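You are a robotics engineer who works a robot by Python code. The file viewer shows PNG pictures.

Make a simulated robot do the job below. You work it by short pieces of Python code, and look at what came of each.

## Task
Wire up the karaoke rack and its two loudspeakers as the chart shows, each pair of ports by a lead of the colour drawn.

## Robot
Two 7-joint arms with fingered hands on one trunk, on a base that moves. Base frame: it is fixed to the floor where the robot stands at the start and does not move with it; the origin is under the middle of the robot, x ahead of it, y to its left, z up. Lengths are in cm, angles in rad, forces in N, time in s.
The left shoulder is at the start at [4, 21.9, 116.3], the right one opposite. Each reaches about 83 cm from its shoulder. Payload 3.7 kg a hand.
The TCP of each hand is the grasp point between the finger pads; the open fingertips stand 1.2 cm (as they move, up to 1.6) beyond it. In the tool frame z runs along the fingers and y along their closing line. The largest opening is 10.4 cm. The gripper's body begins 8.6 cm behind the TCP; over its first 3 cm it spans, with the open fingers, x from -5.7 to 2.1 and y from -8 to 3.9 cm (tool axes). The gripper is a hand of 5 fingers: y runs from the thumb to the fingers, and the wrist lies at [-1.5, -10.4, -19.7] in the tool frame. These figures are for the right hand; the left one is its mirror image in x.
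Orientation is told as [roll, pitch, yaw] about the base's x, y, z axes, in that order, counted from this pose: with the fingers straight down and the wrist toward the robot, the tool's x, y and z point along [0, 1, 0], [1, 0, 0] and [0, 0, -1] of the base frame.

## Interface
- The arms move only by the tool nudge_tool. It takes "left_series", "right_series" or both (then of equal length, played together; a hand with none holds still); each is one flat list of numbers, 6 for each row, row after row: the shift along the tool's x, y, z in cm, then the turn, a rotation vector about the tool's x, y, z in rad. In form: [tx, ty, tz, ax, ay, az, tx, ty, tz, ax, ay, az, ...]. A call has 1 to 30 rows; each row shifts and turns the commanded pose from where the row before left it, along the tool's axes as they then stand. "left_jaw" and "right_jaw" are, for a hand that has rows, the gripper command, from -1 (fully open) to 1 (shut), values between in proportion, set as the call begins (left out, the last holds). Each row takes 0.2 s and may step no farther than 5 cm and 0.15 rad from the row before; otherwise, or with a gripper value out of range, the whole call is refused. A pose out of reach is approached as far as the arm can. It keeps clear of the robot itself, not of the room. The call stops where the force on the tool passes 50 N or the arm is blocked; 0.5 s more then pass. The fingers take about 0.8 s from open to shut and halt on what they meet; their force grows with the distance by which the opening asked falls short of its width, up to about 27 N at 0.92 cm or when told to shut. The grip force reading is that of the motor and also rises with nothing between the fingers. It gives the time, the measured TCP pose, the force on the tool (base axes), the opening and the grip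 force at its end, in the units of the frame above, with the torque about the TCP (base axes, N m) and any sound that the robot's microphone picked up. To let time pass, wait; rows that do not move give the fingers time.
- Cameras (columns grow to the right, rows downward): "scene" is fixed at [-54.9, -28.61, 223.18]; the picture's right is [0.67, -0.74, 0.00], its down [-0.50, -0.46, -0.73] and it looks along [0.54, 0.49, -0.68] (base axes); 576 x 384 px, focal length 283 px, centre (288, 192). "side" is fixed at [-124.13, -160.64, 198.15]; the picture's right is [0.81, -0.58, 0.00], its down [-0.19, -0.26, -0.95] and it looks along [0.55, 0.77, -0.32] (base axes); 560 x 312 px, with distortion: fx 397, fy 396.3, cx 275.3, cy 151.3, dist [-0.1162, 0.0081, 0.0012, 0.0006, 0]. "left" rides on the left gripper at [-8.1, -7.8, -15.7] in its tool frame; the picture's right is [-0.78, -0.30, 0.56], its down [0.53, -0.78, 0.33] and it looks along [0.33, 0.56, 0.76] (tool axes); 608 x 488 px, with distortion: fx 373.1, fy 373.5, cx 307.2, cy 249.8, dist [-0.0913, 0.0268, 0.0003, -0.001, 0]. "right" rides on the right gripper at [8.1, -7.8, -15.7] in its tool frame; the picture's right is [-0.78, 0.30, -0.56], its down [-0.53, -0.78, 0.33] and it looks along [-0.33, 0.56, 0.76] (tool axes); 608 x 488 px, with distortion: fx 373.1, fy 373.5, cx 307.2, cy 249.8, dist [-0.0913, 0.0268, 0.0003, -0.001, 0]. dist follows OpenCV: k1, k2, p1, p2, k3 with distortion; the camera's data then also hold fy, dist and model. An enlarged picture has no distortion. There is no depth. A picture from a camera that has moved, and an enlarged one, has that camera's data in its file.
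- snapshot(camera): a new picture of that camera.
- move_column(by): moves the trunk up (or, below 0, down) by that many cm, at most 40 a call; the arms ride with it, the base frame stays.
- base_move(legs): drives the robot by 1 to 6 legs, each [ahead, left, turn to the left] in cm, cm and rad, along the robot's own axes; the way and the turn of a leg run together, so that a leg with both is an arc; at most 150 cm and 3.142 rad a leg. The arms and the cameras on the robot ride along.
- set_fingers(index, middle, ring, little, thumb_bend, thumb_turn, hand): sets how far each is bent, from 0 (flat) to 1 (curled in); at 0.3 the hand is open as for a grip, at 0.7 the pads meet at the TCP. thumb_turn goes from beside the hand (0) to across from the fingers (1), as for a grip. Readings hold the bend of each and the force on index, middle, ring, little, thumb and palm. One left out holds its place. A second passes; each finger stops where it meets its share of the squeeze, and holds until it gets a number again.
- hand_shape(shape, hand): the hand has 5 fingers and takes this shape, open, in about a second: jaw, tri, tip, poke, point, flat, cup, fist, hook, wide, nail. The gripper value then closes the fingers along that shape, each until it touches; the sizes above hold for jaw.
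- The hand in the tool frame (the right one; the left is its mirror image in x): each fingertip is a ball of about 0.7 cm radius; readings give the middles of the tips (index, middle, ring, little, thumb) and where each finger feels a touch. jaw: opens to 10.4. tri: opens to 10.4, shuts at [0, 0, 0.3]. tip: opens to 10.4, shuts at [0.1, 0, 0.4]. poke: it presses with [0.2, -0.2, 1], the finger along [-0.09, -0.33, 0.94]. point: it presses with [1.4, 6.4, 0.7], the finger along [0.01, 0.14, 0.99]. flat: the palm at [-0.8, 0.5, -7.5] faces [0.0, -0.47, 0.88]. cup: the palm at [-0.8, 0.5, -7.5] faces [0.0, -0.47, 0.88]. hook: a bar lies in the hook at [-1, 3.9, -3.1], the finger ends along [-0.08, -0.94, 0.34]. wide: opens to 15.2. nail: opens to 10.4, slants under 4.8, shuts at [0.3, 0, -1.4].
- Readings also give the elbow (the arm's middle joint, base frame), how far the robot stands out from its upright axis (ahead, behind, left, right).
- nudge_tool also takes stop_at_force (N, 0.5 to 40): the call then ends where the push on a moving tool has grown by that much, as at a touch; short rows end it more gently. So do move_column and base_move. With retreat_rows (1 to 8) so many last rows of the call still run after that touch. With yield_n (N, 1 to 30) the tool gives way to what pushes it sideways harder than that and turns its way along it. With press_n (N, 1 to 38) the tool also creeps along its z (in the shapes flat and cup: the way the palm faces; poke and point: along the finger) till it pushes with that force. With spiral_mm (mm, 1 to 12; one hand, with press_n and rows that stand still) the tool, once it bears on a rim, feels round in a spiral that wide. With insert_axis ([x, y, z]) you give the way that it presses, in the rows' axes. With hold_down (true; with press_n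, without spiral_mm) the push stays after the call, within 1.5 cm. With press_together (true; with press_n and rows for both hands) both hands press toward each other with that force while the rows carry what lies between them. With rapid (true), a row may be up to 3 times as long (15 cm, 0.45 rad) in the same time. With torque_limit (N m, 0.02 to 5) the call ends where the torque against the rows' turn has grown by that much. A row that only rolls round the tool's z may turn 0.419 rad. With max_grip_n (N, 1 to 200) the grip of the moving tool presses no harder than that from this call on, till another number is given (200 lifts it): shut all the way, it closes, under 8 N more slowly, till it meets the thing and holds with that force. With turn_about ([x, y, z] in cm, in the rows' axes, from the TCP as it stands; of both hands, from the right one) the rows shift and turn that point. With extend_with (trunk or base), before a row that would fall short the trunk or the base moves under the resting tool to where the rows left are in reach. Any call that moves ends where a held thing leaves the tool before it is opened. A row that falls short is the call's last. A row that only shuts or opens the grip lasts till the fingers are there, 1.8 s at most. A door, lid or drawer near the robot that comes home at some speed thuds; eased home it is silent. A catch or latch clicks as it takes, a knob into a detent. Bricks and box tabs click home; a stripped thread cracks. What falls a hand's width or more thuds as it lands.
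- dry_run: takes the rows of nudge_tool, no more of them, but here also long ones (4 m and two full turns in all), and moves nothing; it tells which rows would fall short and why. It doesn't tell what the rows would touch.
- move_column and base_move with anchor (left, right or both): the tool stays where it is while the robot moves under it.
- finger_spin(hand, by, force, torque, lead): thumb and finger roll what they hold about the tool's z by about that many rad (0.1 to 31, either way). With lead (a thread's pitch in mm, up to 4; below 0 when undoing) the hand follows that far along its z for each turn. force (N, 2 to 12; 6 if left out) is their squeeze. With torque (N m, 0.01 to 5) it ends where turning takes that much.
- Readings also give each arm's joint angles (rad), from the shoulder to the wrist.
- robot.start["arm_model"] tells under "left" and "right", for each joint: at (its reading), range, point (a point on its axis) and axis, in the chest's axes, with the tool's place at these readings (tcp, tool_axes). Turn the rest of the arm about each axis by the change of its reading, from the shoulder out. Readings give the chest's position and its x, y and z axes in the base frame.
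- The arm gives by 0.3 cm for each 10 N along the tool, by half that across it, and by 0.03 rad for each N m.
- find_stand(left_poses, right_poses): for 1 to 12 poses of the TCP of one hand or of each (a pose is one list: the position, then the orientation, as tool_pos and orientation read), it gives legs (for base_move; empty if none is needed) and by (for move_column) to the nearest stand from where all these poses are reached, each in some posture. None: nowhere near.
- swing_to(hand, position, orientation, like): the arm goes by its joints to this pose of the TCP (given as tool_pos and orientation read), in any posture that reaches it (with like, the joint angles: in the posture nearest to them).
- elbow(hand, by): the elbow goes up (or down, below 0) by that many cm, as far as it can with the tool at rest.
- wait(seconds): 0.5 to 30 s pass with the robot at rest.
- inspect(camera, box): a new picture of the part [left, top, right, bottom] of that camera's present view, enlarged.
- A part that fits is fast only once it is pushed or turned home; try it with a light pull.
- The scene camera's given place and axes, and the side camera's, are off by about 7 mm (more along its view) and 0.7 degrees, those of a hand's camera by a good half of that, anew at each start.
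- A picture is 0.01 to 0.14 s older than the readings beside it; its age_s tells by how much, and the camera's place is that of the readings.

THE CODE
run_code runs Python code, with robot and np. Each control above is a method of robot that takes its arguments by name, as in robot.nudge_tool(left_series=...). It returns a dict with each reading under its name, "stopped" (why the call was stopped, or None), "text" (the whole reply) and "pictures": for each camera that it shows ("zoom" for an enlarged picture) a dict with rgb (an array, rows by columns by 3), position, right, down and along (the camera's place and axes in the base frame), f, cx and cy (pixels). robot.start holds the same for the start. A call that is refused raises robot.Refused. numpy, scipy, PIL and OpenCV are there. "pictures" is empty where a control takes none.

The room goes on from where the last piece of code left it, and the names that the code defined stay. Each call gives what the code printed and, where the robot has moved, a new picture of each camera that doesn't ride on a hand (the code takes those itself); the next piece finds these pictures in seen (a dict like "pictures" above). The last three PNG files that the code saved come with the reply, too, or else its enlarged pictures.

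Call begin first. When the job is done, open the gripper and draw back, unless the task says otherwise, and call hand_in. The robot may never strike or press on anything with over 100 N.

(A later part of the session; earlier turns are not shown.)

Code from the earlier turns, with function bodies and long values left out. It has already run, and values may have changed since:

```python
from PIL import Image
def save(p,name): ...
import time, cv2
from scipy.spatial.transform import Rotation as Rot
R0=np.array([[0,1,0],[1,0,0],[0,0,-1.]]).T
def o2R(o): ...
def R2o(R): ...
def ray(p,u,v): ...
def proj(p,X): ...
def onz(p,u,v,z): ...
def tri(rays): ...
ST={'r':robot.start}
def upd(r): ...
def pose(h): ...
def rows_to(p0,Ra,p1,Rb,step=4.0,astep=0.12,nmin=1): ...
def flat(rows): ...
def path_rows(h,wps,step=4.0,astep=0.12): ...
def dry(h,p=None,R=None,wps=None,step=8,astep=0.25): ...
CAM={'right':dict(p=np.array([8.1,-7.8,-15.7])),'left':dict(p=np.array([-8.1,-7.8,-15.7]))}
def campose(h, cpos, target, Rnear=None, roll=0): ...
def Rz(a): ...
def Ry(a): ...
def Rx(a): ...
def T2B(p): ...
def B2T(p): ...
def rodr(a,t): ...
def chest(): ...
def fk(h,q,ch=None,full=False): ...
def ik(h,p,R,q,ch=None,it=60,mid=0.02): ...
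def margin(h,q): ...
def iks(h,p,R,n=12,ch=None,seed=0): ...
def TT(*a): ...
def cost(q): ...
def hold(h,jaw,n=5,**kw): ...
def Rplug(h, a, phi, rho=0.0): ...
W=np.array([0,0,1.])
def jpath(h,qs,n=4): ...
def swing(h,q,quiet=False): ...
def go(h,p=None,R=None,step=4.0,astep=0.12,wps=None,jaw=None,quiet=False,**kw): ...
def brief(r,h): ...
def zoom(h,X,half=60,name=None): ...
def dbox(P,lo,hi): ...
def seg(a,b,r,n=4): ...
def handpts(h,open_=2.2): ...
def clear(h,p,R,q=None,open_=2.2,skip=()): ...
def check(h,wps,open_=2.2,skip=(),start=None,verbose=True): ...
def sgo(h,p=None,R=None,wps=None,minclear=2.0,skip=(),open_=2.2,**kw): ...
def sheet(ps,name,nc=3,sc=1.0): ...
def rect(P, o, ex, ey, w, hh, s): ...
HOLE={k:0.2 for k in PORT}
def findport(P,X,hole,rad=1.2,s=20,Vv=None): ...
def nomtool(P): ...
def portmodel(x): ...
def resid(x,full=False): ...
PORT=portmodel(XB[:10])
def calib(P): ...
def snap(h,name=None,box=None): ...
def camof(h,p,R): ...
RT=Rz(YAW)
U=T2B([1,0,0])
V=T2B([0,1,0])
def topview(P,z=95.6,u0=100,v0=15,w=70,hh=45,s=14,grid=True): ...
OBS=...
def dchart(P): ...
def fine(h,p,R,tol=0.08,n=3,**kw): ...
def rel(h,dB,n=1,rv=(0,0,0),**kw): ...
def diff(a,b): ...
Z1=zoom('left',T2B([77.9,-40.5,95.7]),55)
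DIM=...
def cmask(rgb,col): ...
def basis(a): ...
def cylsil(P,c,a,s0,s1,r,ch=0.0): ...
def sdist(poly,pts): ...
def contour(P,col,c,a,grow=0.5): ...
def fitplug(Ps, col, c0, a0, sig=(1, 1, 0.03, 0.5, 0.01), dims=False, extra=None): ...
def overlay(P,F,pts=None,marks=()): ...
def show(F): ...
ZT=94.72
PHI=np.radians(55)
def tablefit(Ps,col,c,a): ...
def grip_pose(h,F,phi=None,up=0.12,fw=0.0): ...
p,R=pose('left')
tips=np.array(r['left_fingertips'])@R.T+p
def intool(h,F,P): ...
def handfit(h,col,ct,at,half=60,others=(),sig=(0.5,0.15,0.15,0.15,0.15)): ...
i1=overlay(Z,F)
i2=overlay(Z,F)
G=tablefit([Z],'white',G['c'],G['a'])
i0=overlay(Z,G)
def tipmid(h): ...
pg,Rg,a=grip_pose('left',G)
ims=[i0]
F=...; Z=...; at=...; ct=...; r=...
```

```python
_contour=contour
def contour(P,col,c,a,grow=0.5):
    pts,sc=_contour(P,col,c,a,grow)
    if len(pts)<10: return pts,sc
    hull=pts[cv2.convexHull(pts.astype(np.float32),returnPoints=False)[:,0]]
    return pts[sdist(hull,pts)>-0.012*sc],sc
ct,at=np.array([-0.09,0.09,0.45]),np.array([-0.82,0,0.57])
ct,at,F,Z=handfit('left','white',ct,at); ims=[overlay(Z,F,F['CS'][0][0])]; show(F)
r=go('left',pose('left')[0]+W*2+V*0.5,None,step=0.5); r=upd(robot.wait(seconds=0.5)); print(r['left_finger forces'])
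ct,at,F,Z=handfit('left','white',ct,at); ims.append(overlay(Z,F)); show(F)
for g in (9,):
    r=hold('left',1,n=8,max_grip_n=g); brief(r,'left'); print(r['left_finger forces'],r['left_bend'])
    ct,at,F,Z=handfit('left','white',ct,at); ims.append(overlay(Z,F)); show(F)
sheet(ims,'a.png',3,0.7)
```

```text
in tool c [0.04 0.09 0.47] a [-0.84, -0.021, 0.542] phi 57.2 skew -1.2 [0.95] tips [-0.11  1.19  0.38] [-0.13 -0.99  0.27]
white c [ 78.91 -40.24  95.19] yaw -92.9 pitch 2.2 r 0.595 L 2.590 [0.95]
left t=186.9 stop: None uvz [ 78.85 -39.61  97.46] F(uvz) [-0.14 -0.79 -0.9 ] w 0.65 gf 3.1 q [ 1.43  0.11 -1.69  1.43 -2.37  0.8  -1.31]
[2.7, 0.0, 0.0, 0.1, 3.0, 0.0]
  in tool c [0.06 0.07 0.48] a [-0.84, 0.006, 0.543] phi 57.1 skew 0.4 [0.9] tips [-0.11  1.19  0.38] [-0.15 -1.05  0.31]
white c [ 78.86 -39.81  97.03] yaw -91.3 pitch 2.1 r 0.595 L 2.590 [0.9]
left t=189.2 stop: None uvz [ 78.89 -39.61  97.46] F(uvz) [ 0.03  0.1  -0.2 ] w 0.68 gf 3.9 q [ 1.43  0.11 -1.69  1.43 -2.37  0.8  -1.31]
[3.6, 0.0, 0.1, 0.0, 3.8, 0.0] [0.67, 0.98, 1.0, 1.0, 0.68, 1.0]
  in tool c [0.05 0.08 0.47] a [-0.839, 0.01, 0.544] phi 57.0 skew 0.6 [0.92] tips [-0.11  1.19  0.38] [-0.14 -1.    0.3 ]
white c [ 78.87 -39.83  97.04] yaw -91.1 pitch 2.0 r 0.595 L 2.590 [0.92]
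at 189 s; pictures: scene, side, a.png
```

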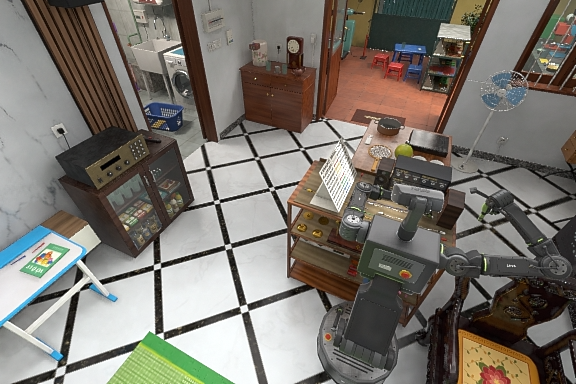

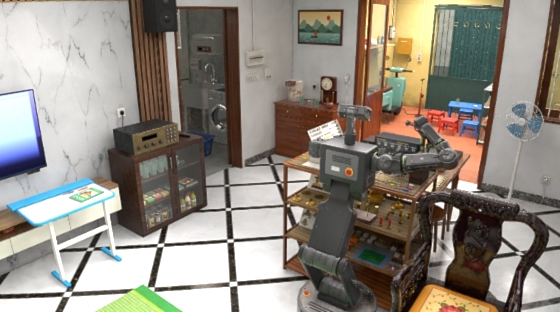

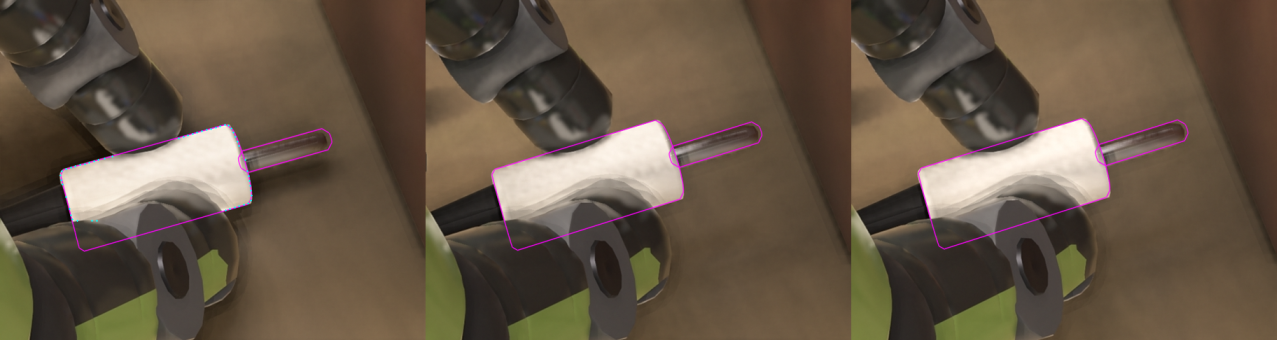

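```python
ims=[]
for j,g in ((1,14),(0.99,12)):
    r=hold('left',j,n=5,max_grip_n=g); brief(r,'left'); print(r['left_finger forces'],r['left_bend'])
    ct,at,F,Z=handfit('left','white',ct,at); ims.append(overlay(Z,F))
    if r['left_finger_force']>8: break
sheet(ims,'a.png',3,0.7)
```

```text
left t=190.3 stop: None uvz [ 78.89 -39.61  97.46] F(uvz) [-1.28 -0.76 -0.3 ] w 0.71 gf 6.8 q [ 1.43  0.11 -1.69  1.43 -2.37  0.8  -1.31]
[5.4, 0.0, 0.1, 0.1, 4.9, 0.0] [0.67, 1.0, 1.0, 1.0, 0.68, 1.0]
  in tool c [0.02 0.08 0.47] a [-0.849, 0.054, 0.525] phi 58.2 skew 3.1 [0.93] tips [-0.11  1.19  0.38] [-0.18 -1.    0.27]
left t=191.4 stop: None uvz [ 78.89 -39.61  97.46] F(uvz) [0.11 0.7  0.3 ] w 0.78 gf 5.5 q [ 1.43  0.11 -1.69  1.43 -2.37  0.8  -1.31]
[5.0, 0.0, 0.0, 0.1, 4.8, 0.1] [0.67, 1.0, 1.0, 1.0, 0.68, 1.0]
  in tool c [0.05 0.05 0.46] a [-0.849, 0.028, 0.528] phi 58.1 skew 1.6 [0.97] tips [-0.16  1.02  0.33] [-0.18 -1.    0.27]
at 191 s; pictures: scene, side, a.png
```

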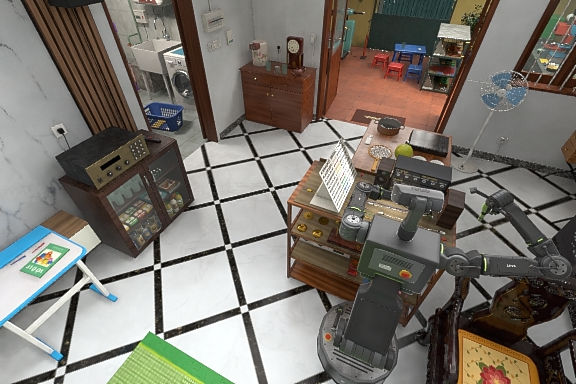

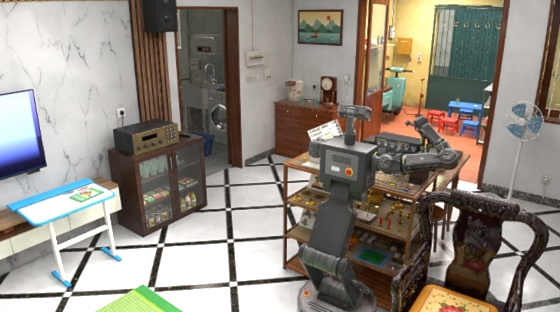

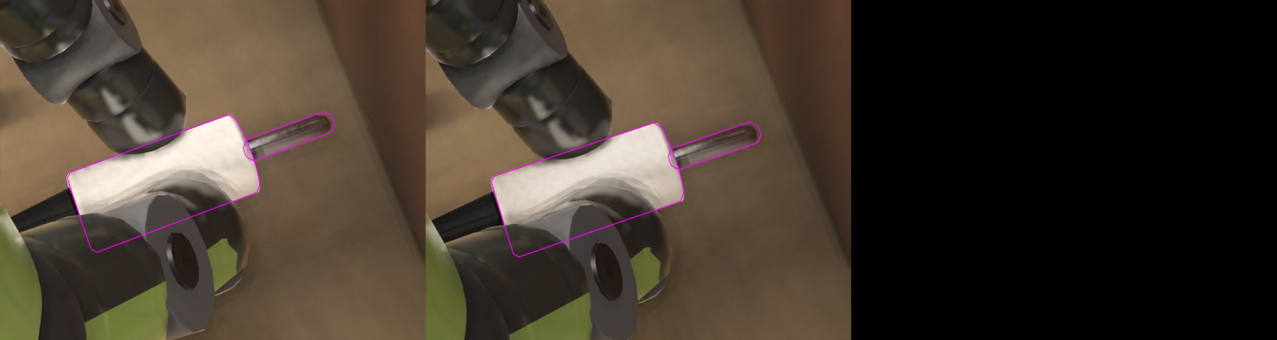

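```python
ims=[]
for g in (18,22,26):
    r=hold('left',1,n=4,max_grip_n=g); print(g,r['stopped'],r['left_finger_force'],r['left_gripper_width'],r['left_finger forces'],r['left_bend'])
    ct,at,F,Z=handfit('left','white',ct,at); ims.append(overlay(Z,F))
    if r['stopped'] or abs(at[1])>0.17: break
sheet(ims,'a.png',3,0.7)
```

```text
18 None 7.9 0.68 [6.8, 0.1, 0.1, 0.1, 6.5, 0.0] [0.68, 1.0, 1.0, 1.0, 0.68, 1.0]
  in tool c [0.03 0.05 0.45] a [-0.85, 0.02, 0.526] phi 58.2 skew 1.1 [0.91] tips [-0.16  1.02  0.33] [-0.18 -1.    0.27]
22 None 9.9 0.53 [8.0, 0.0, 0.1, 0.0, 7.5, 0.1] [0.67, 1.0, 1.0, 1.0, 0.69, 1.0]
  in tool c [0.08 0.07 0.53] a [-0.846, 0.032, 0.532] phi 57.9 skew 1.9 [0.93] tips [-0.16  1.02  0.33] [-0.23 -0.79  0.34]
26 stopped in row 4 (left hand): the held thing left the tool; the commanded pose is now the measured one 12.2 0.0 [0.0, 0.0, 0.1, 0.1, 0.0, 0.1] [0.67, 0.93, 0.95, 0.97, 0.7, 1.0]
  in tool c [ 0.38 -0.08  1.04] a [-0.716, -0.257, 0.649] phi 47.8 skew -14.9 [0.5] tips [-0.09  0.73  0.53] [ 0.02 -0.68  0.29]
at 195 s; pictures: scene, side, a.png
```

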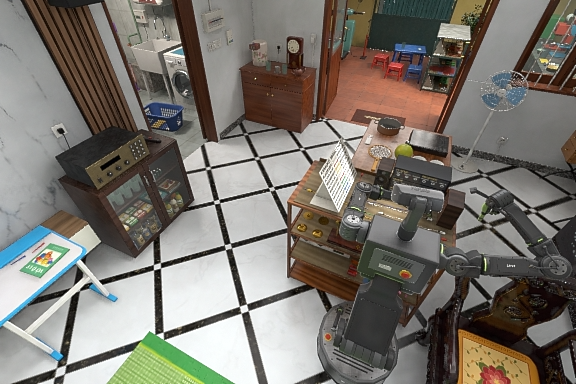

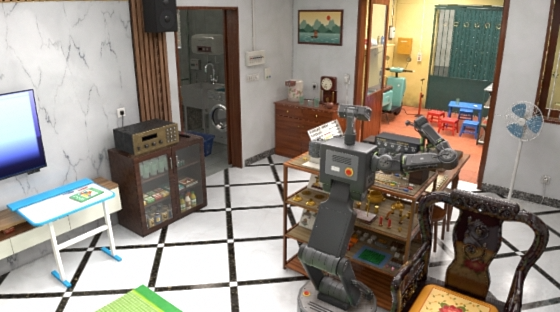

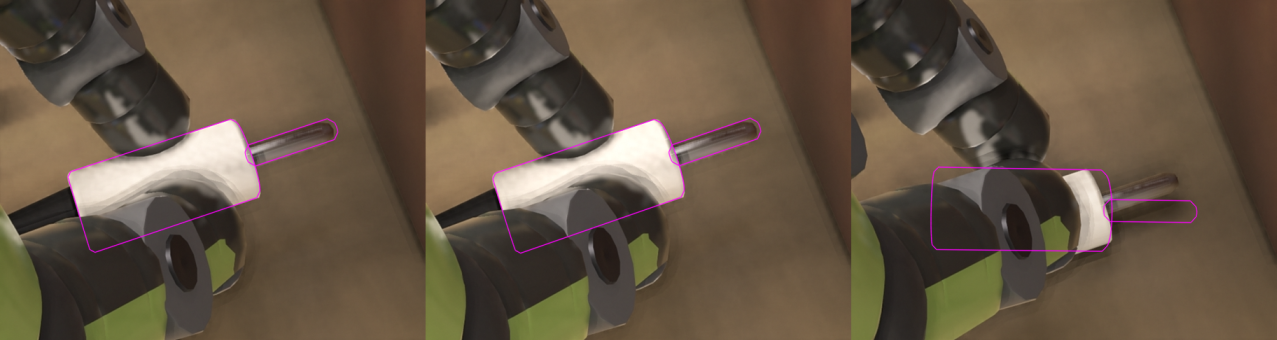

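```python
def contact_down(h,pg,Rg,f=2.5):
    r=go(h,pg-W*0.4,Rg,step=0.3,stop_at_force=f,quiet=True) if False else None
    rows=path_rows(h,[(pg-W*0.4,Rg)],0.3); r=upd(robot.nudge_tool(**{h+'_series':flat(rows)},stop_at_force=f))
    print('  down:',bool(r['stopped']),'z-pg %.2f'%(r[h+'_tool_pos'][2]-pg[2]),'F',B2T(r[h+'_wrist_force']),r[h+'_finger forces']); return r
r=rel('left',W*1.0+V*1.0,2); r=hold('left',0.45,n=4,max_grip_n=200); r=upd(robot.wait(seconds=0.5))
Z=zoom('left',G['c']-V*0.5,60); G=tablefit([Z],'white',G['c'],G['a']); show(G); ims=[overlay(Z,G)]
pg,Rg,a=grip_pose('left',G,fw=0.1); Rg=Rot.from_rotvec(a*np.radians(-1.5)).as_matrix()@Rg
print('index side lower?',(Rg[:,1])[2])
fine('left',pg+W*0.8,Rg); r=contact_down('left',pg,Rg,3)
ct,at=intool('left',G,dict(tool=pose('left'))); print(ct,at)
r=hold('left',1,n=3,max_grip_n=5); r=hold('left',1,n=3,max_grip_n=12);print(r['left_finger forces'])
ct,at,F,Z=handfit('left','white',ct,at); ims.append(overlay(Z,F)); show(F)
r=go('left',pose('left')[0]+W*3+V*1,None,step=0.6); r=hold('left',1,n=3,max_grip_n=16); print(r['left_finger forces'])
ct,at,F,Z=handfit('left','white',ct,at); ims.append(overlay(Z,F)); show(F)
sheet(ims,'a.png',3,0.7)
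```

```text
white c [ 78.83 -39.97  95.31] yaw -89.7 pitch 0.2 r 0.595 L 2.590 [0.94]
index side lower? -0.02617694830787316
  down: True z-pg 0.02 F [ 0.8  -0.46  1.  ] [1.4, 0.0, 0.0, 0.1, 0.0, 0.0]
[0.12 0.22 0.42] [-0.82 -0.    0.58]
[4.9, 0.1, 0.1, 0.0, 5.2, 0.1]
  in tool c [ 0.21 -0.18  0.43] a [-0.823, -0.036, 0.567] phi 55.4 skew -2.1 [0.97] tips [-0.06  0.77  0.36] [-0.01 -1.31  0.27]
white c [ 78.5  -39.99  95.23] yaw -91.9 pitch 0.7 r 0.595 L 2.590 [0.97]
left t=204.9 stop: None uvz [ 78.71 -38.94  98.67] F(uvz) [-0.79 -0.18  0.2 ] w 0.61 gf 5.2 q [ 1.45  0.13 -1.67  1.46 -2.35  0.84 -1.29]
[5.8, 0.0, 0.0, 0.0, 5.3, 0.0]
  in tool c [ 0.18 -0.18  0.47] a [-0.774, -0.025, 0.633] phi 50.7 skew -1.4 [0.92] tips [-0.19  0.79  0.37] [ 0.09 -1.17  0.27]
white c [ 78.56 -39.14  98.09] yaw -91.3 pitch -4.0 r 0.595 L 2.590 [0.92]
at 206 s; pictures: scene, side, a.png
```

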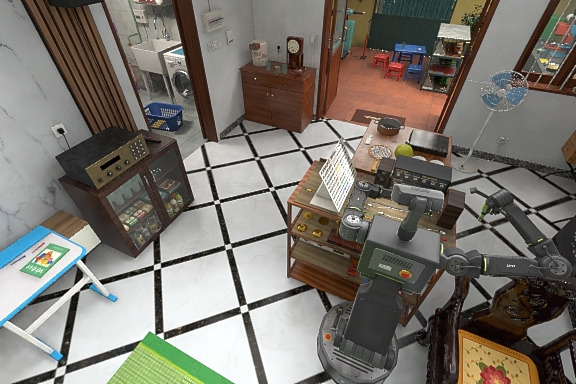

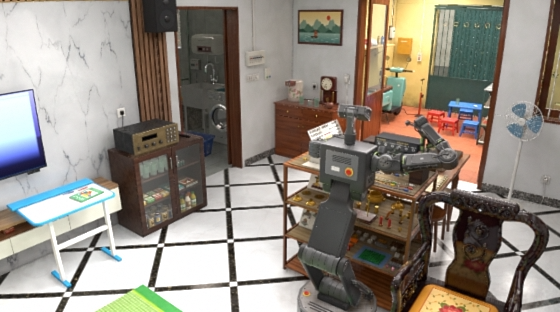

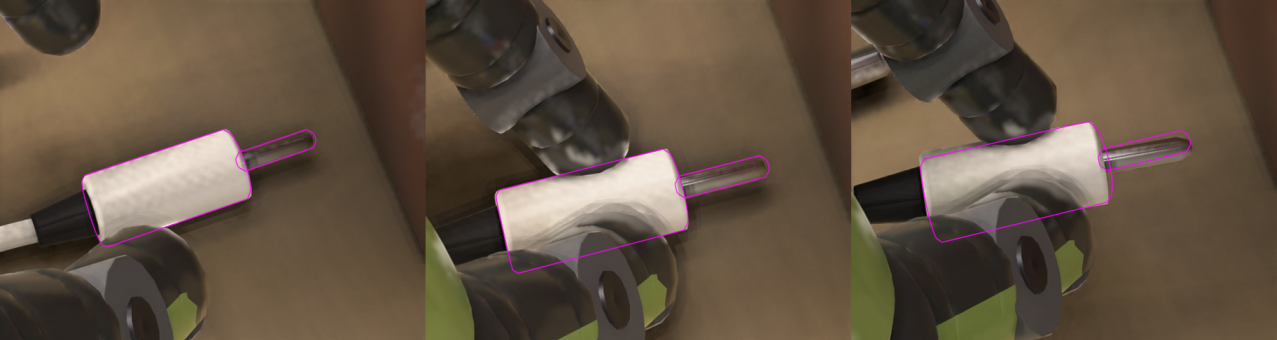

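```python
def align(h,ct,at,tipB,aB,rho,col):
    # tool pose that puts the pin tip at tipB with the axis along aB
    phi=np.arctan2(abs(at[0]),at[2]); R=Rplug(h,aB,phi,rho); b=R@at
    ax=np.cross(b,aB); R=Rot.from_rotvec(ax*(np.arcsin(min(1,np.linalg.norm(ax)))/max(np.linalg.norm(ax),1e-9))).as_matrix()@R
    D=DIM[col]; return tipB-R@(ct+at*(D['L']/2+D['pl'])),R
for rho in (0,-15,-30):
    p1,R1=align('left',ct,at,PORT['B2']-U*2,U,np.radians(rho),'white'); p2,_=align('left',ct,at,PORT['B2']+U*1.4,U,np.radians(rho),'white')
    pm=T2B([78,-28,102]); Rm=Rplug('left',(U-V)/2**.5,PHI,np.radians(rho/2))
    c=check('left',[(pm,Rm),(p1-U*3+W*2,R1),(p1,R1),(p2,R1)],open_=1.1,skip=('tips',))
```

```text
check left clear (1.0, 'rack', 'hand', 2) margin 0.22 err 0.00 q [ 1.6  -0.18 -2.03  0.91 -2.09  1.6  -0.16]
check left clear (1.0, 'rack', 'hand', 2) margin 0.38 err 0.00 q [ 1.64 -0.02 -1.96  1.1  -2.03  1.46 -0.04]
check left clear (1.0, 'rack', 'hand', 2) margin 0.48 err 0.00 q [ 1.62  0.14 -1.86  1.24 -2.02  1.31  0.04]
at 206 s; pictures: none, as the robot has not moved
```

```python
rho=np.radians(-25)
p1,R1=align('left',ct,at,PORT['B2']-U*2,U,rho,'white')
Rm=Rplug('left',(U-V)/2**.5,PHI,rho/2)
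sgo('left',wps=[(T2B([78,-28,102]),Rm),(p1-U*3+W*2,R1),(p1,R1)],open_=1.1,minclear=1,step=2,astep=0.08)
r=upd(robot.wait(seconds=0.5)); print(r['left_finger forces'])
ct,at,F,Z=handfit('left','white',ct,at,half=75); show(F); 
P=snap('left'); sheet([P,overlay(Z,F,marks=[PORT['B2']])],'a.png',2)
```

```text
left t=211.4 stop: None uvz [ 85.86 -19.62  98.54] F(uvz) [ 0.21  0.35 -0.1 ] w 0.41 gf 7.5 q [ 1.4   0.18 -1.51  1.38 -2.35  1.65 -0.03]
[6.0, 0.1, 0.0, 0.0, 5.9, 0.0]
  in tool c [ 0.16 -0.22  0.56] a [-0.835, -0.048, 0.548] phi 56.7 skew -2.8 [0.65] tips [-0.19  0.7   0.41] [-0.12 -1.18  0.25]
white c [ 86.02 -20.08  98.09] yaw 1.1 pitch 6.2 r 0.595 L 2.590 [0.65]
at 212 s; pictures: scene, side, a.png
```

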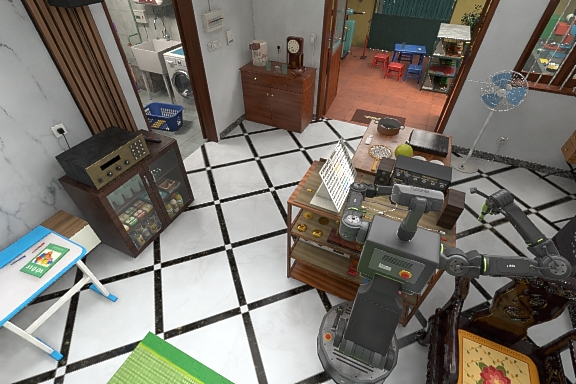

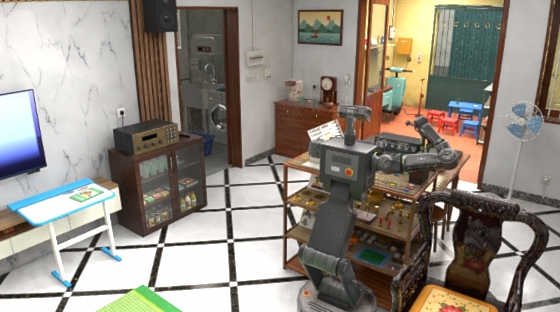

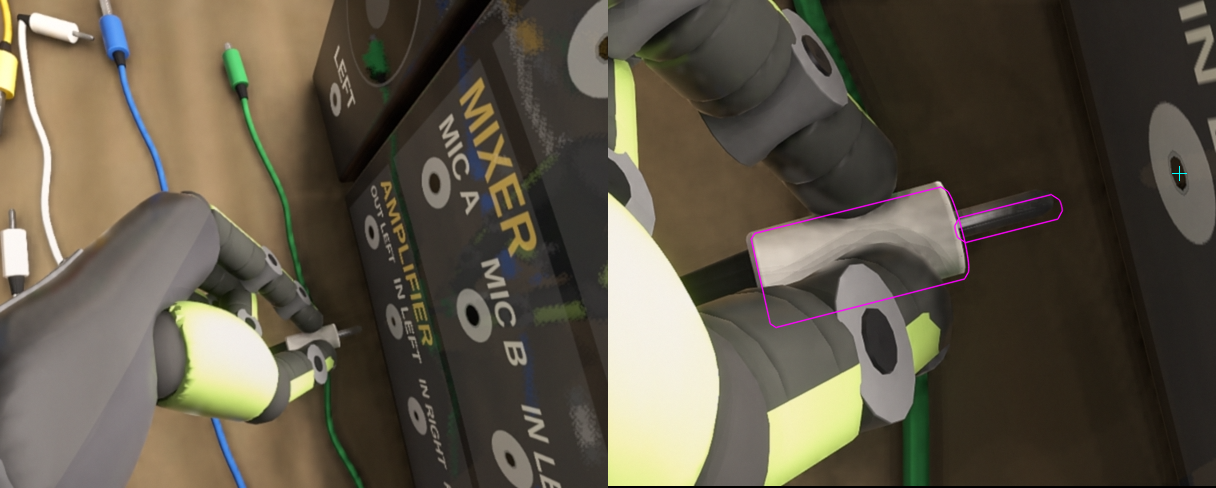

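```python
def _contour(P,col,c,a,grow=0.5):
    D=DIM[col]; sc=P['f']/((c-P['position'])@P['along'])
    s=np.zeros(P['rgb'].shape[:2],np.uint8); cv2.fillPoly(s,[cylsil(P,c,a,-D['L']/2,D['L']/2,D['r']+grow*0.3).round().astype(np.int32)],1)
    if s.sum()<20: return np.zeros((0,2)),sc
    if col=='white':
        im=cv2.GaussianBlur(np.asarray(P['rgb']).astype(np.float32),(0,0),0.8)+1; mx=im.max(2); mn=im.min(2)
        ref=np.percentile(mn[s>0],88); m=(((mx-mn)/mx<0.26)&(mn>0.56*ref)).astype(np.uint8)
    else: m=cmask(P['rgb'],col)
    k=max(1,int(0.06*sc)); ker=cv2.getStructuringElement(cv2.MORPH_ELLIPSE,(2*k+1,2*k+1))
    m=cv2.morphologyEx(m,cv2.MORPH_OPEN,ker)
    n,lab=cv2.connectedComponents(m); ov=np.bincount(lab[s>0],minlength=n); ov[0]=0
    if ov.max()==0: return np.zeros((0,2)),sc
    area=np.bincount(lab.ravel(),minlength=n)
    keep=[i for i in range(1,n) if i==ov.argmax() or (col!='white' and ov[i]>0.85*area[i] and ov[i]>0.05*ov.max())]
    mm=cv2.resize(np.isin(lab,keep).astype(np.uint8),None,fx=2,fy=2,interpolation=cv2.INTER_NEAREST)
    cs,_=cv2.findContours(mm,cv2.RETR_EXTERNAL,cv2.CHAIN_APPROX_NONE); pts=(np.vstack([x[:,0] for x in cs])+0.5)/2-0.5
    Hh,Ww=m.shape; pts=pts[(pts[:,0]>2)&(pts[:,0]<Ww-3)&(pts[:,1]>2)&(pts[:,1]<Hh-3)]
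    return pts[::max(1,len(pts)//300)],sc
def anchor(P,port,rad=0.4,Vv=None):
    f=findport(P,PORT[port],HOLE[port],rad=rad,s=40,Vv=Vv)
    if not f or f[1]<0.7: print('  anchor failed',P['h'],f and f[1]); return P
    o,d=ray(P,*f[0]); e=(PORT[port]-o); e=e-d*(e@d)
    if np.linalg.norm(e)>0.15: print('  anchor shift',P['h'],B2T(e),round(f[1],2))
    Q=dict(P,position=P['position']+e)
    if 'tool' in P: Q['tool']=(P['tool'][0]+e,P['tool'][1])
    return Q
def viewpose(h,target,cams,ok=lambda p,R:True,minclear=3,n=250,seed=0,xr=(0.15,0.62),yr=(-0.5,0.45),other=None):
    # pose of hand h whose camera (near one of cams, table frame) sees target in the free part of its picture
    rg=np.random.default_rng(seed); q0=np.array(ST['r'][h+'_joint angles']); R_=pose(h)[1]; out=[]
    o='left' if h=='right' else 'right'; po,Ro=pose(o) if other is None else other[:2]; qo=np.array(ST['r'][o+'_joint angles']) if other is None else other[2]
    pts=fk(o,qo,full=True)[2]; SO=handpts(o); SO=np.c_[SO[:,:3]@Ro.T+po,SO[:,3]]; SO=np.vstack([SO,seg(pts[1],pts[3],5.5,6)+seg(pts[3],pts[5],5.0,7)])
    sg=-1 if h=='right' else 1
    for k in range(n):
        c=T2B(np.array(cams[k%len(cams)])+rg.normal(0,2,3)); x=sg*rg.uniform(*xr); y=rg.uniform(*yr)
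        a=R_@CAM[h]['R']@np.array([x,y,1.]); a/=np.linalg.norm(a); b=target-c; b/=np.linalg.norm(b); ax=np.cross(a,b)
        R=Rot.from_rotvec(b*rg.normal(0,0.7)).as_matrix()@Rot.from_rotvec(ax/np.linalg.norm(ax)*np.arctan2(np.linalg.norm(ax),a@b)).as_matrix()@R_
        p=c-R@CAM[h]['p']
        if clear(h,p,R)[0]<minclear or not ok(p,R): continue
        S_=handpts(h); X=S_[:,:3]@R.T+p; dd=(np.linalg.norm(X[:,None]-SO[None,:,:3],axis=2)-S_[:,3:]-SO[None,:,3]).min()
        if dd<4: continue
        q,e,an=ik(h,p,R,q0,it=20,mid=0.05)
        if e>0.2 or an>0.02 or margin(h,q)<0.25 or clear(h,p,R,q)[0]<minclear: continue
        out.append((np.linalg.norm(q-q0)-2*min(margin(h,q),0.5),p,R,q,dd))
    out.sort(key=lambda x:x[0]); return out
o=viewpose('right',PORT['B2']-U*2,[[80,-48,124]])
for x in o[:3]: print(B2T(x[1]),B2T(camof('right',x[1],x[2])[0]),x[3],x[4])
sgo('right',o[0][1],o[0][2]); upd(robot.wait(seconds=0.5))
ZR=anchor(zoom('right',PORT['B2']-U*2.5,52),'B2'); ZL=anchor(zoom('left',PORT['B2']-U*3,75),'B2')
ct,at,F,Z=handfit('left','white',ct,at,half=75); show(F)
F2=fitplug([ZL,ZR],'white',F['c'],F['a'],sig=(.5,.5,.5,.2,.2)); show(F2)
sheet([overlay(ZL,F2,F2['CS'][0][0],marks=[PORT['B2']]),overlay(ZR,F2,F2['CS'][1][0],marks=[PORT['B2']])],'a.png',2)
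```

```text
Traceback (most recent call last):
  File "code56", line 48, in <module>
    sgo('right',o[0][1],o[0][2]); upd(robot.wait(seconds=0.5))
                ~^^^
IndexError: list index out of range
at 212 s; pictures: none, as the robot has not moved
```

```python
for cams in ([[60,-48,112]],[[62,-52,120]],[[70,-52,130]],[[78,-48,134]]):
    o=viewpose('right',PORT['B2']-U*2,cams,n=200); print(cams,len(o))
    for x in o[:2]: print('  ',B2T(x[1]),B2T(camof('right',x[1],x[2])[0]),x[3],round(x[4],1))
```

```text
[[60, -48, 112]] 0
[[62, -52, 120]] 3
   [ 65.29 -45.29 104.65] [ 58.35 -50.6  121.29] [ 1.64  1.57 -1.81  2.22 -1.47  0.49 -2.33] 19.2
   [ 66.05 -40.57 103.02] [ 61.9  -47.13 120.14] [ 1.57  1.41 -1.79  2.22 -1.68  0.49 -1.85] 16.4
[[70, -52, 130]] 7
   [ 65.93 -41.14 117.22] [ 68.1  -52.9  131.72] [ 1.79  1.41 -1.61  2.04 -0.94  0.91 -1.77] 12.2
   [ 66.73 -39.34 115.82] [ 72.76 -50.13 129.97] [ 1.91  1.22 -1.65  2.   -1.07  1.2  -1.02] 10.4
[[78, -48, 134]] 28
   [ 81.74 -47.52 118.43] [ 80.33 -49.22 137.1 ] [ 1.97  0.98 -1.65  1.63 -1.59  1.29 -1.34] 18.3
   [ 77.49 -47.75 117.89] [ 79.25 -47.67 136.6 ] [ 1.94  0.91 -1.63  1.36 -1.22  1.47 -2.24] 18.4
at 212 s; pictures: none, as the robot has not moved
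```

```python
o=viewpose('right',PORT['B2']-U*2,[[62,-52,120]],n=200)
sgo('right',o[0][1],o[0][2]); upd(robot.wait(seconds=0.5))
ZR=anchor(zoom('right',PORT['B2']-U*2.5,52),'B2'); ZL=anchor(zoom('left',PORT['B2']-U*3,75),'B2')
ct,at,F,Z=handfit('left','white',ct,at,half=75); show(F)
F2=fitplug([ZL,ZR],'white',F['c'],F['a'],sig=(.5,.5,.5,.2,.2)); show(F2)
sheet([overlay(ZL,F2,F2['CS'][0][0],marks=[PORT['B2']]),overlay(ZR,F2,F2['CS'][1][0],marks=[PORT['B2']])],'a.png',2)
```

```text
right t=214.5 stop: None uvz [ 65.17 -45.19 104.57] F(uvz) [-0.53 -0.36  0.1 ] w 3.48 gf 0.0 q [ 2.06  1.58 -2.21  2.22 -1.47  0.5  -2.34]
  in tool c [ 0.23 -0.16  0.49] a [-0.828, -0.065, 0.557] phi 56.1 skew -3.7 [0.73] tips [-0.11  0.82  0.4 ] [-0.08 -1.19  0.31]
white c [ 85.91 -20.03  98.08] yaw -0.0 pitch 5.9 r 0.595 L 2.590 [0.73]
white c [ 85.97 -19.85  98.05] yaw -10.2 pitch 23.4 r 0.595 L 2.590 [0.77 0.5 ]
at 215 s; pictures: scene, side, a.png
```

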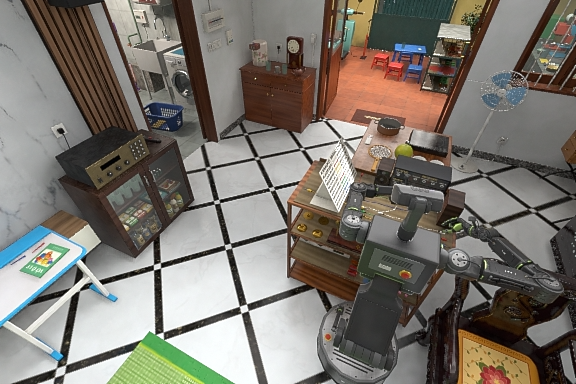

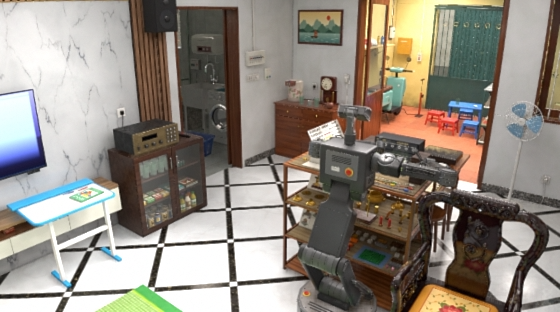

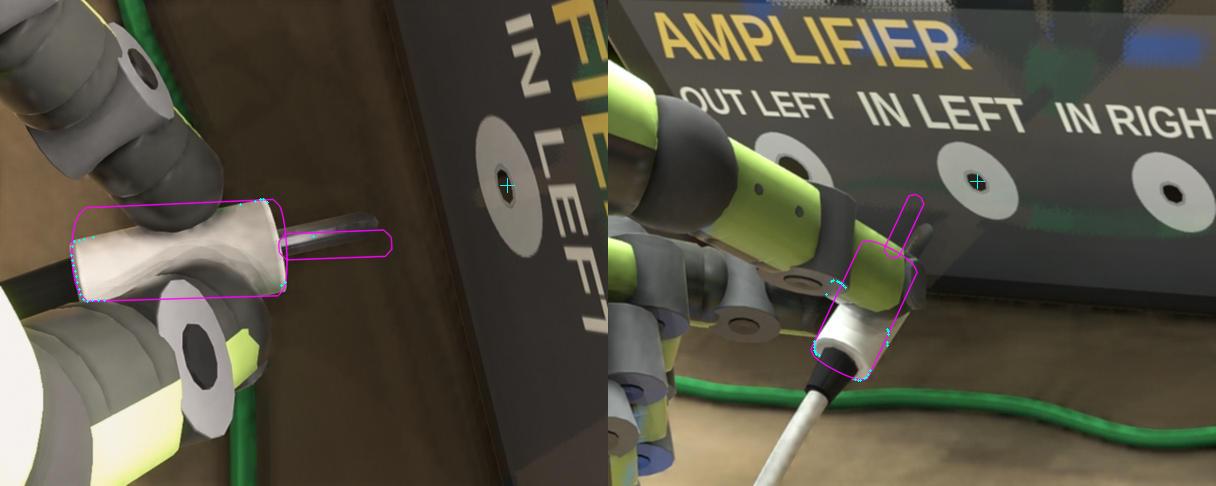

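```python
from scipy.ndimage import map_coordinates
def fingercaps(h,tool=None):
    p,R=tool or pose(h); tp=np.array(ST['r'][h+'_fingertips']); s=1 if h=='right' else -1
    i,t=tp[0],tp[4]
    C=[(i,i+[0.1*s,0.85,-1.6],0.68),(i+[0.1*s,0.85,-1.6],i+[0.4*s,1.7,-3.5],0.9),(t,t+[0,-1.0,-1.4],0.85),(t+[0,-1.0,-1.4],t+[0,-2.4,-4.6],1.05),(t+[0,-2.4,-4.6],np.array([0,-4.4,-8.5]),1.7)]
    return [(p+R@a,p+R@b,r_) for a,b,r_ in C]
def occluded(o,X,caps):
    d=X-o; L_=np.linalg.norm(d,axis=1); d=d/L_[:,None]; occ=np.zeros(len(X),bool)
    for a,b,r_ in caps:
        for t in np.linspace(0,1,7):
            c=a+(b-a)*t-o; s=d@c; perp2=c@c-s*s
            occ|=(perp2<r_*r_)&(s-np.sqrt(np.maximum(r_*r_-perp2,0))<L_+0.05)
    return occ
def plugsamples(col,c,a,o):
    # returns s (axial), angle about the axis from the view side, radius, normal kind, weight
    D=DIM[col]; L2=D['L']/2; S_=[]
    for sg in (1,-1):
        for s in np.linspace(-L2+.12,L2-.12,20): S_.append((s,sg*np.pi/2,D['r'],0,1.0))
        for s in np.linspace(L2+.1,L2+D['pl']-0.25,int(8+4*D['pl'])): S_.append((s,sg*np.pi/2,D['pr'],0,0.8))
        for t in np.linspace(.1,.9,6): S_.append((-L2-0.88*t,sg*np.pi/2,0.41-0.14*t,0,0.5))
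    v=o-c; front=(v@a)>0
    for th in np.linspace(-1.2,1.2,12):
        S_.append((L2-0.02,th+(np.pi if front else 0),D['r']-0.04,1,1.0)); S_.append((-L2+0.02,th+(0 if front else np.pi),D['r']-0.04,1,0.8))
    for th in np.linspace(-0.6,0.6,3): S_.append((L2+D['pl']-0.05,th+(np.pi if front else 0),D['pr']*0.55,1,1.0))
    return np.array(S_)
def samplepts(S_,C,A_,o):
    v=o-C; e1=v-A_*(v*A_).sum(1,keepdims=True); e1/=np.linalg.norm(e1,axis=1,keepdims=True); e2=np.cross(A_,e1)
    cs,sn=np.cos(S_[:,1])[None,:,None],np.sin(S_[:,1])[None,:,None]
    X=C[:,None]+A_[:,None]*S_[None,:,0:1]+S_[None,:,2:3]*(cs*e1[:,None]+sn*e2[:,None])
    Tn=np.where(S_[None,:,3:4]==0,A_[:,None]+0*X,-sn*e1[:,None]+cs*e2[:,None])
    return X,Tn
def edgefit(Ps,col,c0,a0,sig=(.2,.15,.15,.08,.08),caps=(),extra=None,seed=0,pw=1.0):
    D=DIM[col]; a0,e1,e2=basis(np.asarray(a0,float)); c0=np.asarray(c0,float); sig=np.array(sig,float); rg=np.random.default_rng(seed)
    def un(x):
        A_=a0+x[:,3:4]*e1+x[:,4:5]*e2; return c0+x[:,0:1]*a0+x[:,1:2]*e1+x[:,2:3]*e2,A_/np.linalg.norm(A_,axis=1,keepdims=True)
    logs=[np.log(np.asarray(P['rgb']).astype(np.float32)+25) for P in Ps]
    mu=np.zeros(5); cov=np.diag(sig**2)
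    for blur,iters,N in ((0.06,4,500),(0.035,4,350),(0.018,5,250)):
        c,a=[z[0] for z in un(mu[None])]; V_=[]
        for P,lg in zip(Ps,logs):
            o=P['position']; sc=P['f']/((c-o)@P['along']); sb=max(0.9,blur*sc); g=cv2.GaussianBlur(lg,(0,0),sb)
            gx=cv2.Sobel(g,cv2.CV_32F,1,0,ksize=3)/8*sb*2.5; gy=cv2.Sobel(g,cv2.CV_32F,0,1,ksize=3)/8*sb*2.5
            J=np.dstack([(gx*gx).mean(2),(gx*gy).mean(2),(gy*gy).mean(2)])
            S_=plugsamples(col,c,a,o); X,_=samplepts(S_,c[None],a[None],o); X=X[0]
            vis=~occluded(o,X,caps); small=S_[:,2]<0.45
            inb=sdist(cylsil(P,c,a,-D['L']/2,D['L']/2,D['r']),proj(P,X))<0.05*sc
            behind=np.sign(S_[:,0])*((o-c)@a)<0; vis&=~(small&inb&behind)
            uv=proj(P,X); vis&=(uv[:,0]>3)&(uv[:,1]>3)&(uv[:,0]<lg.shape[1]-4)&(uv[:,1]<lg.shape[0]-4)
            V_.append((P,J,S_[vis]))
        def score(x,parts=False):
            C,A_=un(x); tot=-0.5*pw*((x/sig)**2).sum(1); pr=[]
            for P,J,S_ in V_:
                if len(S_)<3: pr.append(0); continue
                X,Tn=samplepts(S_,C,A_,P['position']); uv=proj(P,X.reshape(-1,3)); t=proj(P,(X+0.02*Tn).reshape(-1,3))-uv; t/=np.linalg.norm(t,axis=1,keepdims=True)+1e-9
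                sh=X.shape[:2]; j=cv2.remap(J,uv[:,0].reshape(sh).astype(np.float32),uv[:,1].reshape(sh).astype(np.float32),cv2.INTER_LINEAR).reshape(-1,3)
                gn=np.sqrt(np.maximum(j[:,0]*t[:,1]**2-2*j[:,1]*t[:,0]*t[:,1]+j[:,2]*t[:,0]**2,0)); gt=np.sqrt(np.maximum(j[:,0]*t[:,0]**2+2*j[:,1]*t[:,0]*t[:,1]+j[:,2]*t[:,1]**2,0))
                s_=(np.sqrt(np.maximum(gn-gt,0)+0.01)-0.1).reshape(sh); tot=tot+2.5*(s_*S_[:,4]).sum(1); pr.append((round(float(s_[0].mean()),2),len(S_)))
            if extra: tot=tot-0.5*(extra(C,A_)**2)
            return (tot,pr) if parts else tot
        for it in range(iters):
            x=rg.multivariate_normal(mu,cov,N); x[0]=mu; s_=score(x); el=x[np.argsort(-s_)[:N//12]]
            mu=el[:len(el)//2].mean(0); cov=0.8*np.cov(el.T)*1.6+0.2*cov*0.5+np.diag((np.minimum(sig,[1,1,1,.5,.5])*0.02)**2)
    c,a=[z[0] for z in un(mu[None])]; tot,pr=score(mu[None],True)
    return dict(c=c,a=a,r=D['r'],L=D['L'],col=col,inl=pr,score=float(tot[0]))
def tipof(F): D=DIM[F['col']]; return F['c']+F['a']*(D['L']/2+D['pl'])
t=time.time(); caps=fingercaps('left')
for Ps in ([ZL],[ZR],[ZL,ZR]):
  for sd in (0,1):
    F2=edgefit(Ps,'white',F['c'],U,caps=caps,seed=sd); show(F2); print('    tip-port',B2T(tipof(F2)-PORT['B2']),round(F2['score'],1))
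print(time.time()-t)
sheet([overlay(ZL,F2,marks=[PORT['B2']]),overlay(ZR,F2,marks=[PORT['B2']])],'a.png',2)
```

```text
white c [ 85.85 -20.02  98.28] yaw -0.5 pitch 4.6 r 0.595 L 2.590 [(0.48, 72)]
    tip-port [-2.   -0.03  0.45] 74.8
white c [ 85.84 -20.02  98.29] yaw -0.5 pitch 4.7 r 0.595 L 2.590 [(0.49, 72)]
    tip-port [-2.01 -0.03  0.46] 74.9
white c [ 85.85 -20.05  98.03] yaw -1.4 pitch 7.0 r 0.595 L 2.590 [(0.4, 62)]
    tip-port [-2.01 -0.1   0.31] 52.9
white c [ 85.85 -20.05  98.03] yaw -1.4 pitch 7.0 r 0.595 L 2.590 [(0.4, 62)]
    tip-port [-2.01 -0.1   0.3 ] 52.9
white c [ 85.92 -20.03  98.02] yaw -0.6 pitch 6.1 r 0.595 L 2.590 [(0.45, 73), (0.38, 62)]
    tip-port [-1.94 -0.04  0.26] 123.4
white c [ 85.92 -20.03  98.02] yaw -0.6 pitch 6.2 r 0.595 L 2.590 [(0.45, 73), (0.38, 62)]
    tip-port [-1.94 -0.04  0.26] 123.5
2.9949159622192383
at 215 s; pictures: a.png
```

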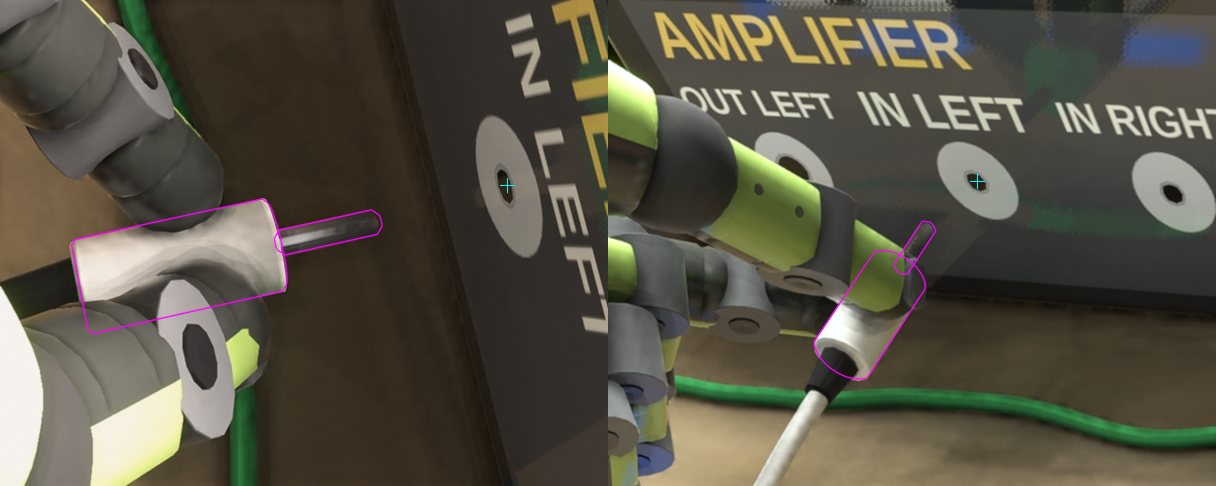

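```python
for k in ('white','red','green'): DIM[k].update(r=0.6,L=2.61)
def relpose(h,dp,dR,pivot,step=0.5,astep=0.05,**kw):
    # turn by dR (base) about pivot, then shift by dp
    p,R=pose(h); p1=pivot+dR@(p-pivot)+dp
    rows=rows_to(p,R,p1,dR@R,step,astep)
    return upd(robot.nudge_tool(**{h+'_series':flat(rows)},**kw))
def rot_between(a,b):
    ax=np.cross(a,b); n=np.linalg.norm(ax)
    return np.eye(3) if n<1e-9 else Rot.from_rotvec(ax/n*np.arctan2(n,a@b)).as_matrix()
HELD={}
def other(h): return 'left' if h=='right' else 'right'
def measure(h,port,two=True,sig=(.15,.12,.12,.06,.06),Vv=None,quiet=False):
    col,ct,at=HELD[h]; p,R=pose(h); c=p+R@ct; a=R@at; mid=(c-a*1.5+PORT[port])/2
    d=np.linalg.norm(c-PORT[port]); 
    Ps=[anchor(zoom(h,mid,max(58,(d+5)*9.5)),port,Vv=Vv)]
    if two: Ps.append(anchor(zoom(other(h),mid,52),port,Vv=Vv))
    p,R=Ps[0]['tool']; F=edgefit(Ps,col,p+R@ct,R@at,sig=sig,caps=fingercaps(h,(p,R)))
    HELD[h]=(col,R.T@(F['c']-p),R.T@F['a']); F['Ps']=Ps; F['port']=port
    a=B2T(F['a'])
    if not quiet: print('  tip-port',B2T(tipof(F)-PORT[port]),'yaw %.1f pitch %.1f'%(np.degrees(np.arctan2(a[1],a[0])),np.degrees(np.arcsin(a[2]))),F['inl'],'ct',HELD[h][1],'at',HELD[h][2])
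    return F
def views(F): return [overlay(P,F,marks=[PORT[F['port']]]) for P in F['Ps']]
def correct(h,F,stand,axis=None,**kw):
    axis=U if axis is None else axis
    tip=tipof(F); r=relpose(h,PORT[F['port']]-axis*stand-tip,rot_between(F['a'],axis),tip,**kw); upd(robot.wait(seconds=0.5)); return r
p,R=ZL['tool']; HELD['left']=('white',R.T@(F2['c']-p),R.T@F2['a']); F2['port']='B2'
r=correct('left',F2,0.4); F=measure('left','B2')
if np.linalg.norm(B2T(tipof(F)-PORT['B2'])[1:])>0.04: r=correct('left',F,0.3); F=measure('left','B2')
sheet(views(F),'a.png',2)
```

```text
tip-port [-0.4  -0.01 -0.09] yaw 1.0 pitch -0.9 [(0.48, 72), (0.44, 56)] ct [ 0.23 -0.17  0.46] at [-0.82 -0.05  0.57]
  anchor shift right [-0.1   0.15  0.05] 0.92
  tip-port [-0.28  0.05 -0.08] yaw 0.2 pitch -0.3 [(0.49, 71), (0.44, 55)] ct [ 0.22 -0.18  0.43] at [-0.82 -0.05  0.56]
at 218 s; pictures: scene, side, a.png
```

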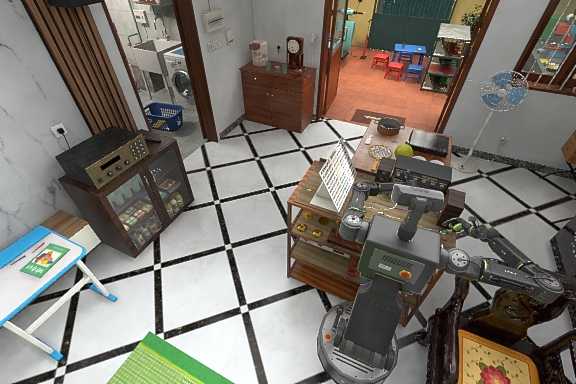

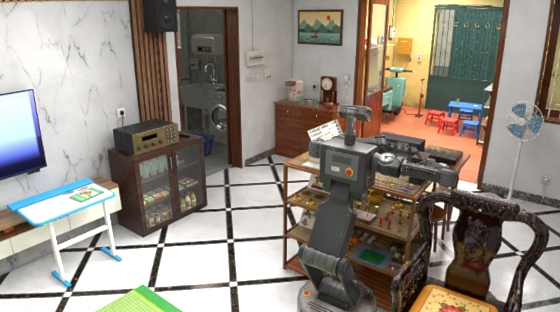

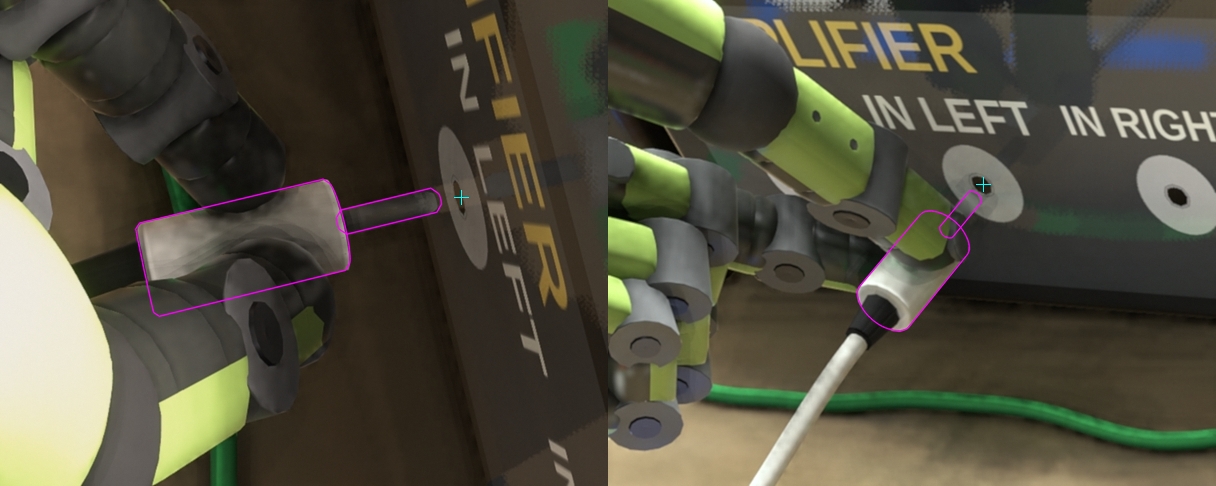

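```python
def push(h,d,n=1,axis=None,f=None,lat=(0,0,0)):
    axis=U if axis is None else axis
    kw={} if f is None else dict(stop_at_force=f)
    r=rel(h,axis*d+np.asarray(lat,float),n,**kw); txt=r['text']; st=r['stopped']
    r=upd(robot.wait(seconds=0.5))
    snd=[l for l in (txt+'\n'+r['text']).split('\n') if 'sound' in l.lower() or 'click' in l.lower() or 'heard' in l.lower()]
    print('  push %.2f'%d,'STOP' if st else '','uvz',B2T(r[h+'_tool_pos']),'F',B2T(r[h+'_wrist_force']),'fing',r[h+'_finger forces'][0],r[h+'_finger forces'][4],snd, st if st and 'changed by as much' not in st else '')
    return r
e=B2T(tipof(F)-PORT['B2'])
r=push('left',0.15,lat=T2B([0,-e[1],-e[2]]))
for k in range(3):
    r=push('left',0.25,f=5)
    if B2T(r['left_wrist_force'])[0]<-3: break
F=measure('left','B2'); sheet(views(F),'a.png',2)
```

```text
push 0.15  uvz [ 87.62 -19.58  98.57] F [-0.12  0.98 -0.4 ] fing 5.3 4.9 [] 
  push 0.25  uvz [ 87.83 -19.7   98.55] F [-0.01  0.32  0.  ] fing 5.2 4.9 [] 
  push 0.25  uvz [ 88.11 -19.67  98.57] F [-1.13  1.08 -0.3 ] fing 5.8 5.3 [] 
  push 0.25  uvz [ 88.38 -19.6   98.57] F [-0.1   0.03 -0.4 ] fing 0.1 0.0 [] 
  anchor shift right [-0.11  0.17  0.06] 0.74
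  tip-port [0.38 0.   0.04] yaw 4.0 pitch 7.8 [(0.39, 57), (0.4, 74)] ct [ 0.66 -0.11  0.74] at [-0.9  -0.05  0.43]
at 223 s; pictures: scene, side, a.png
```

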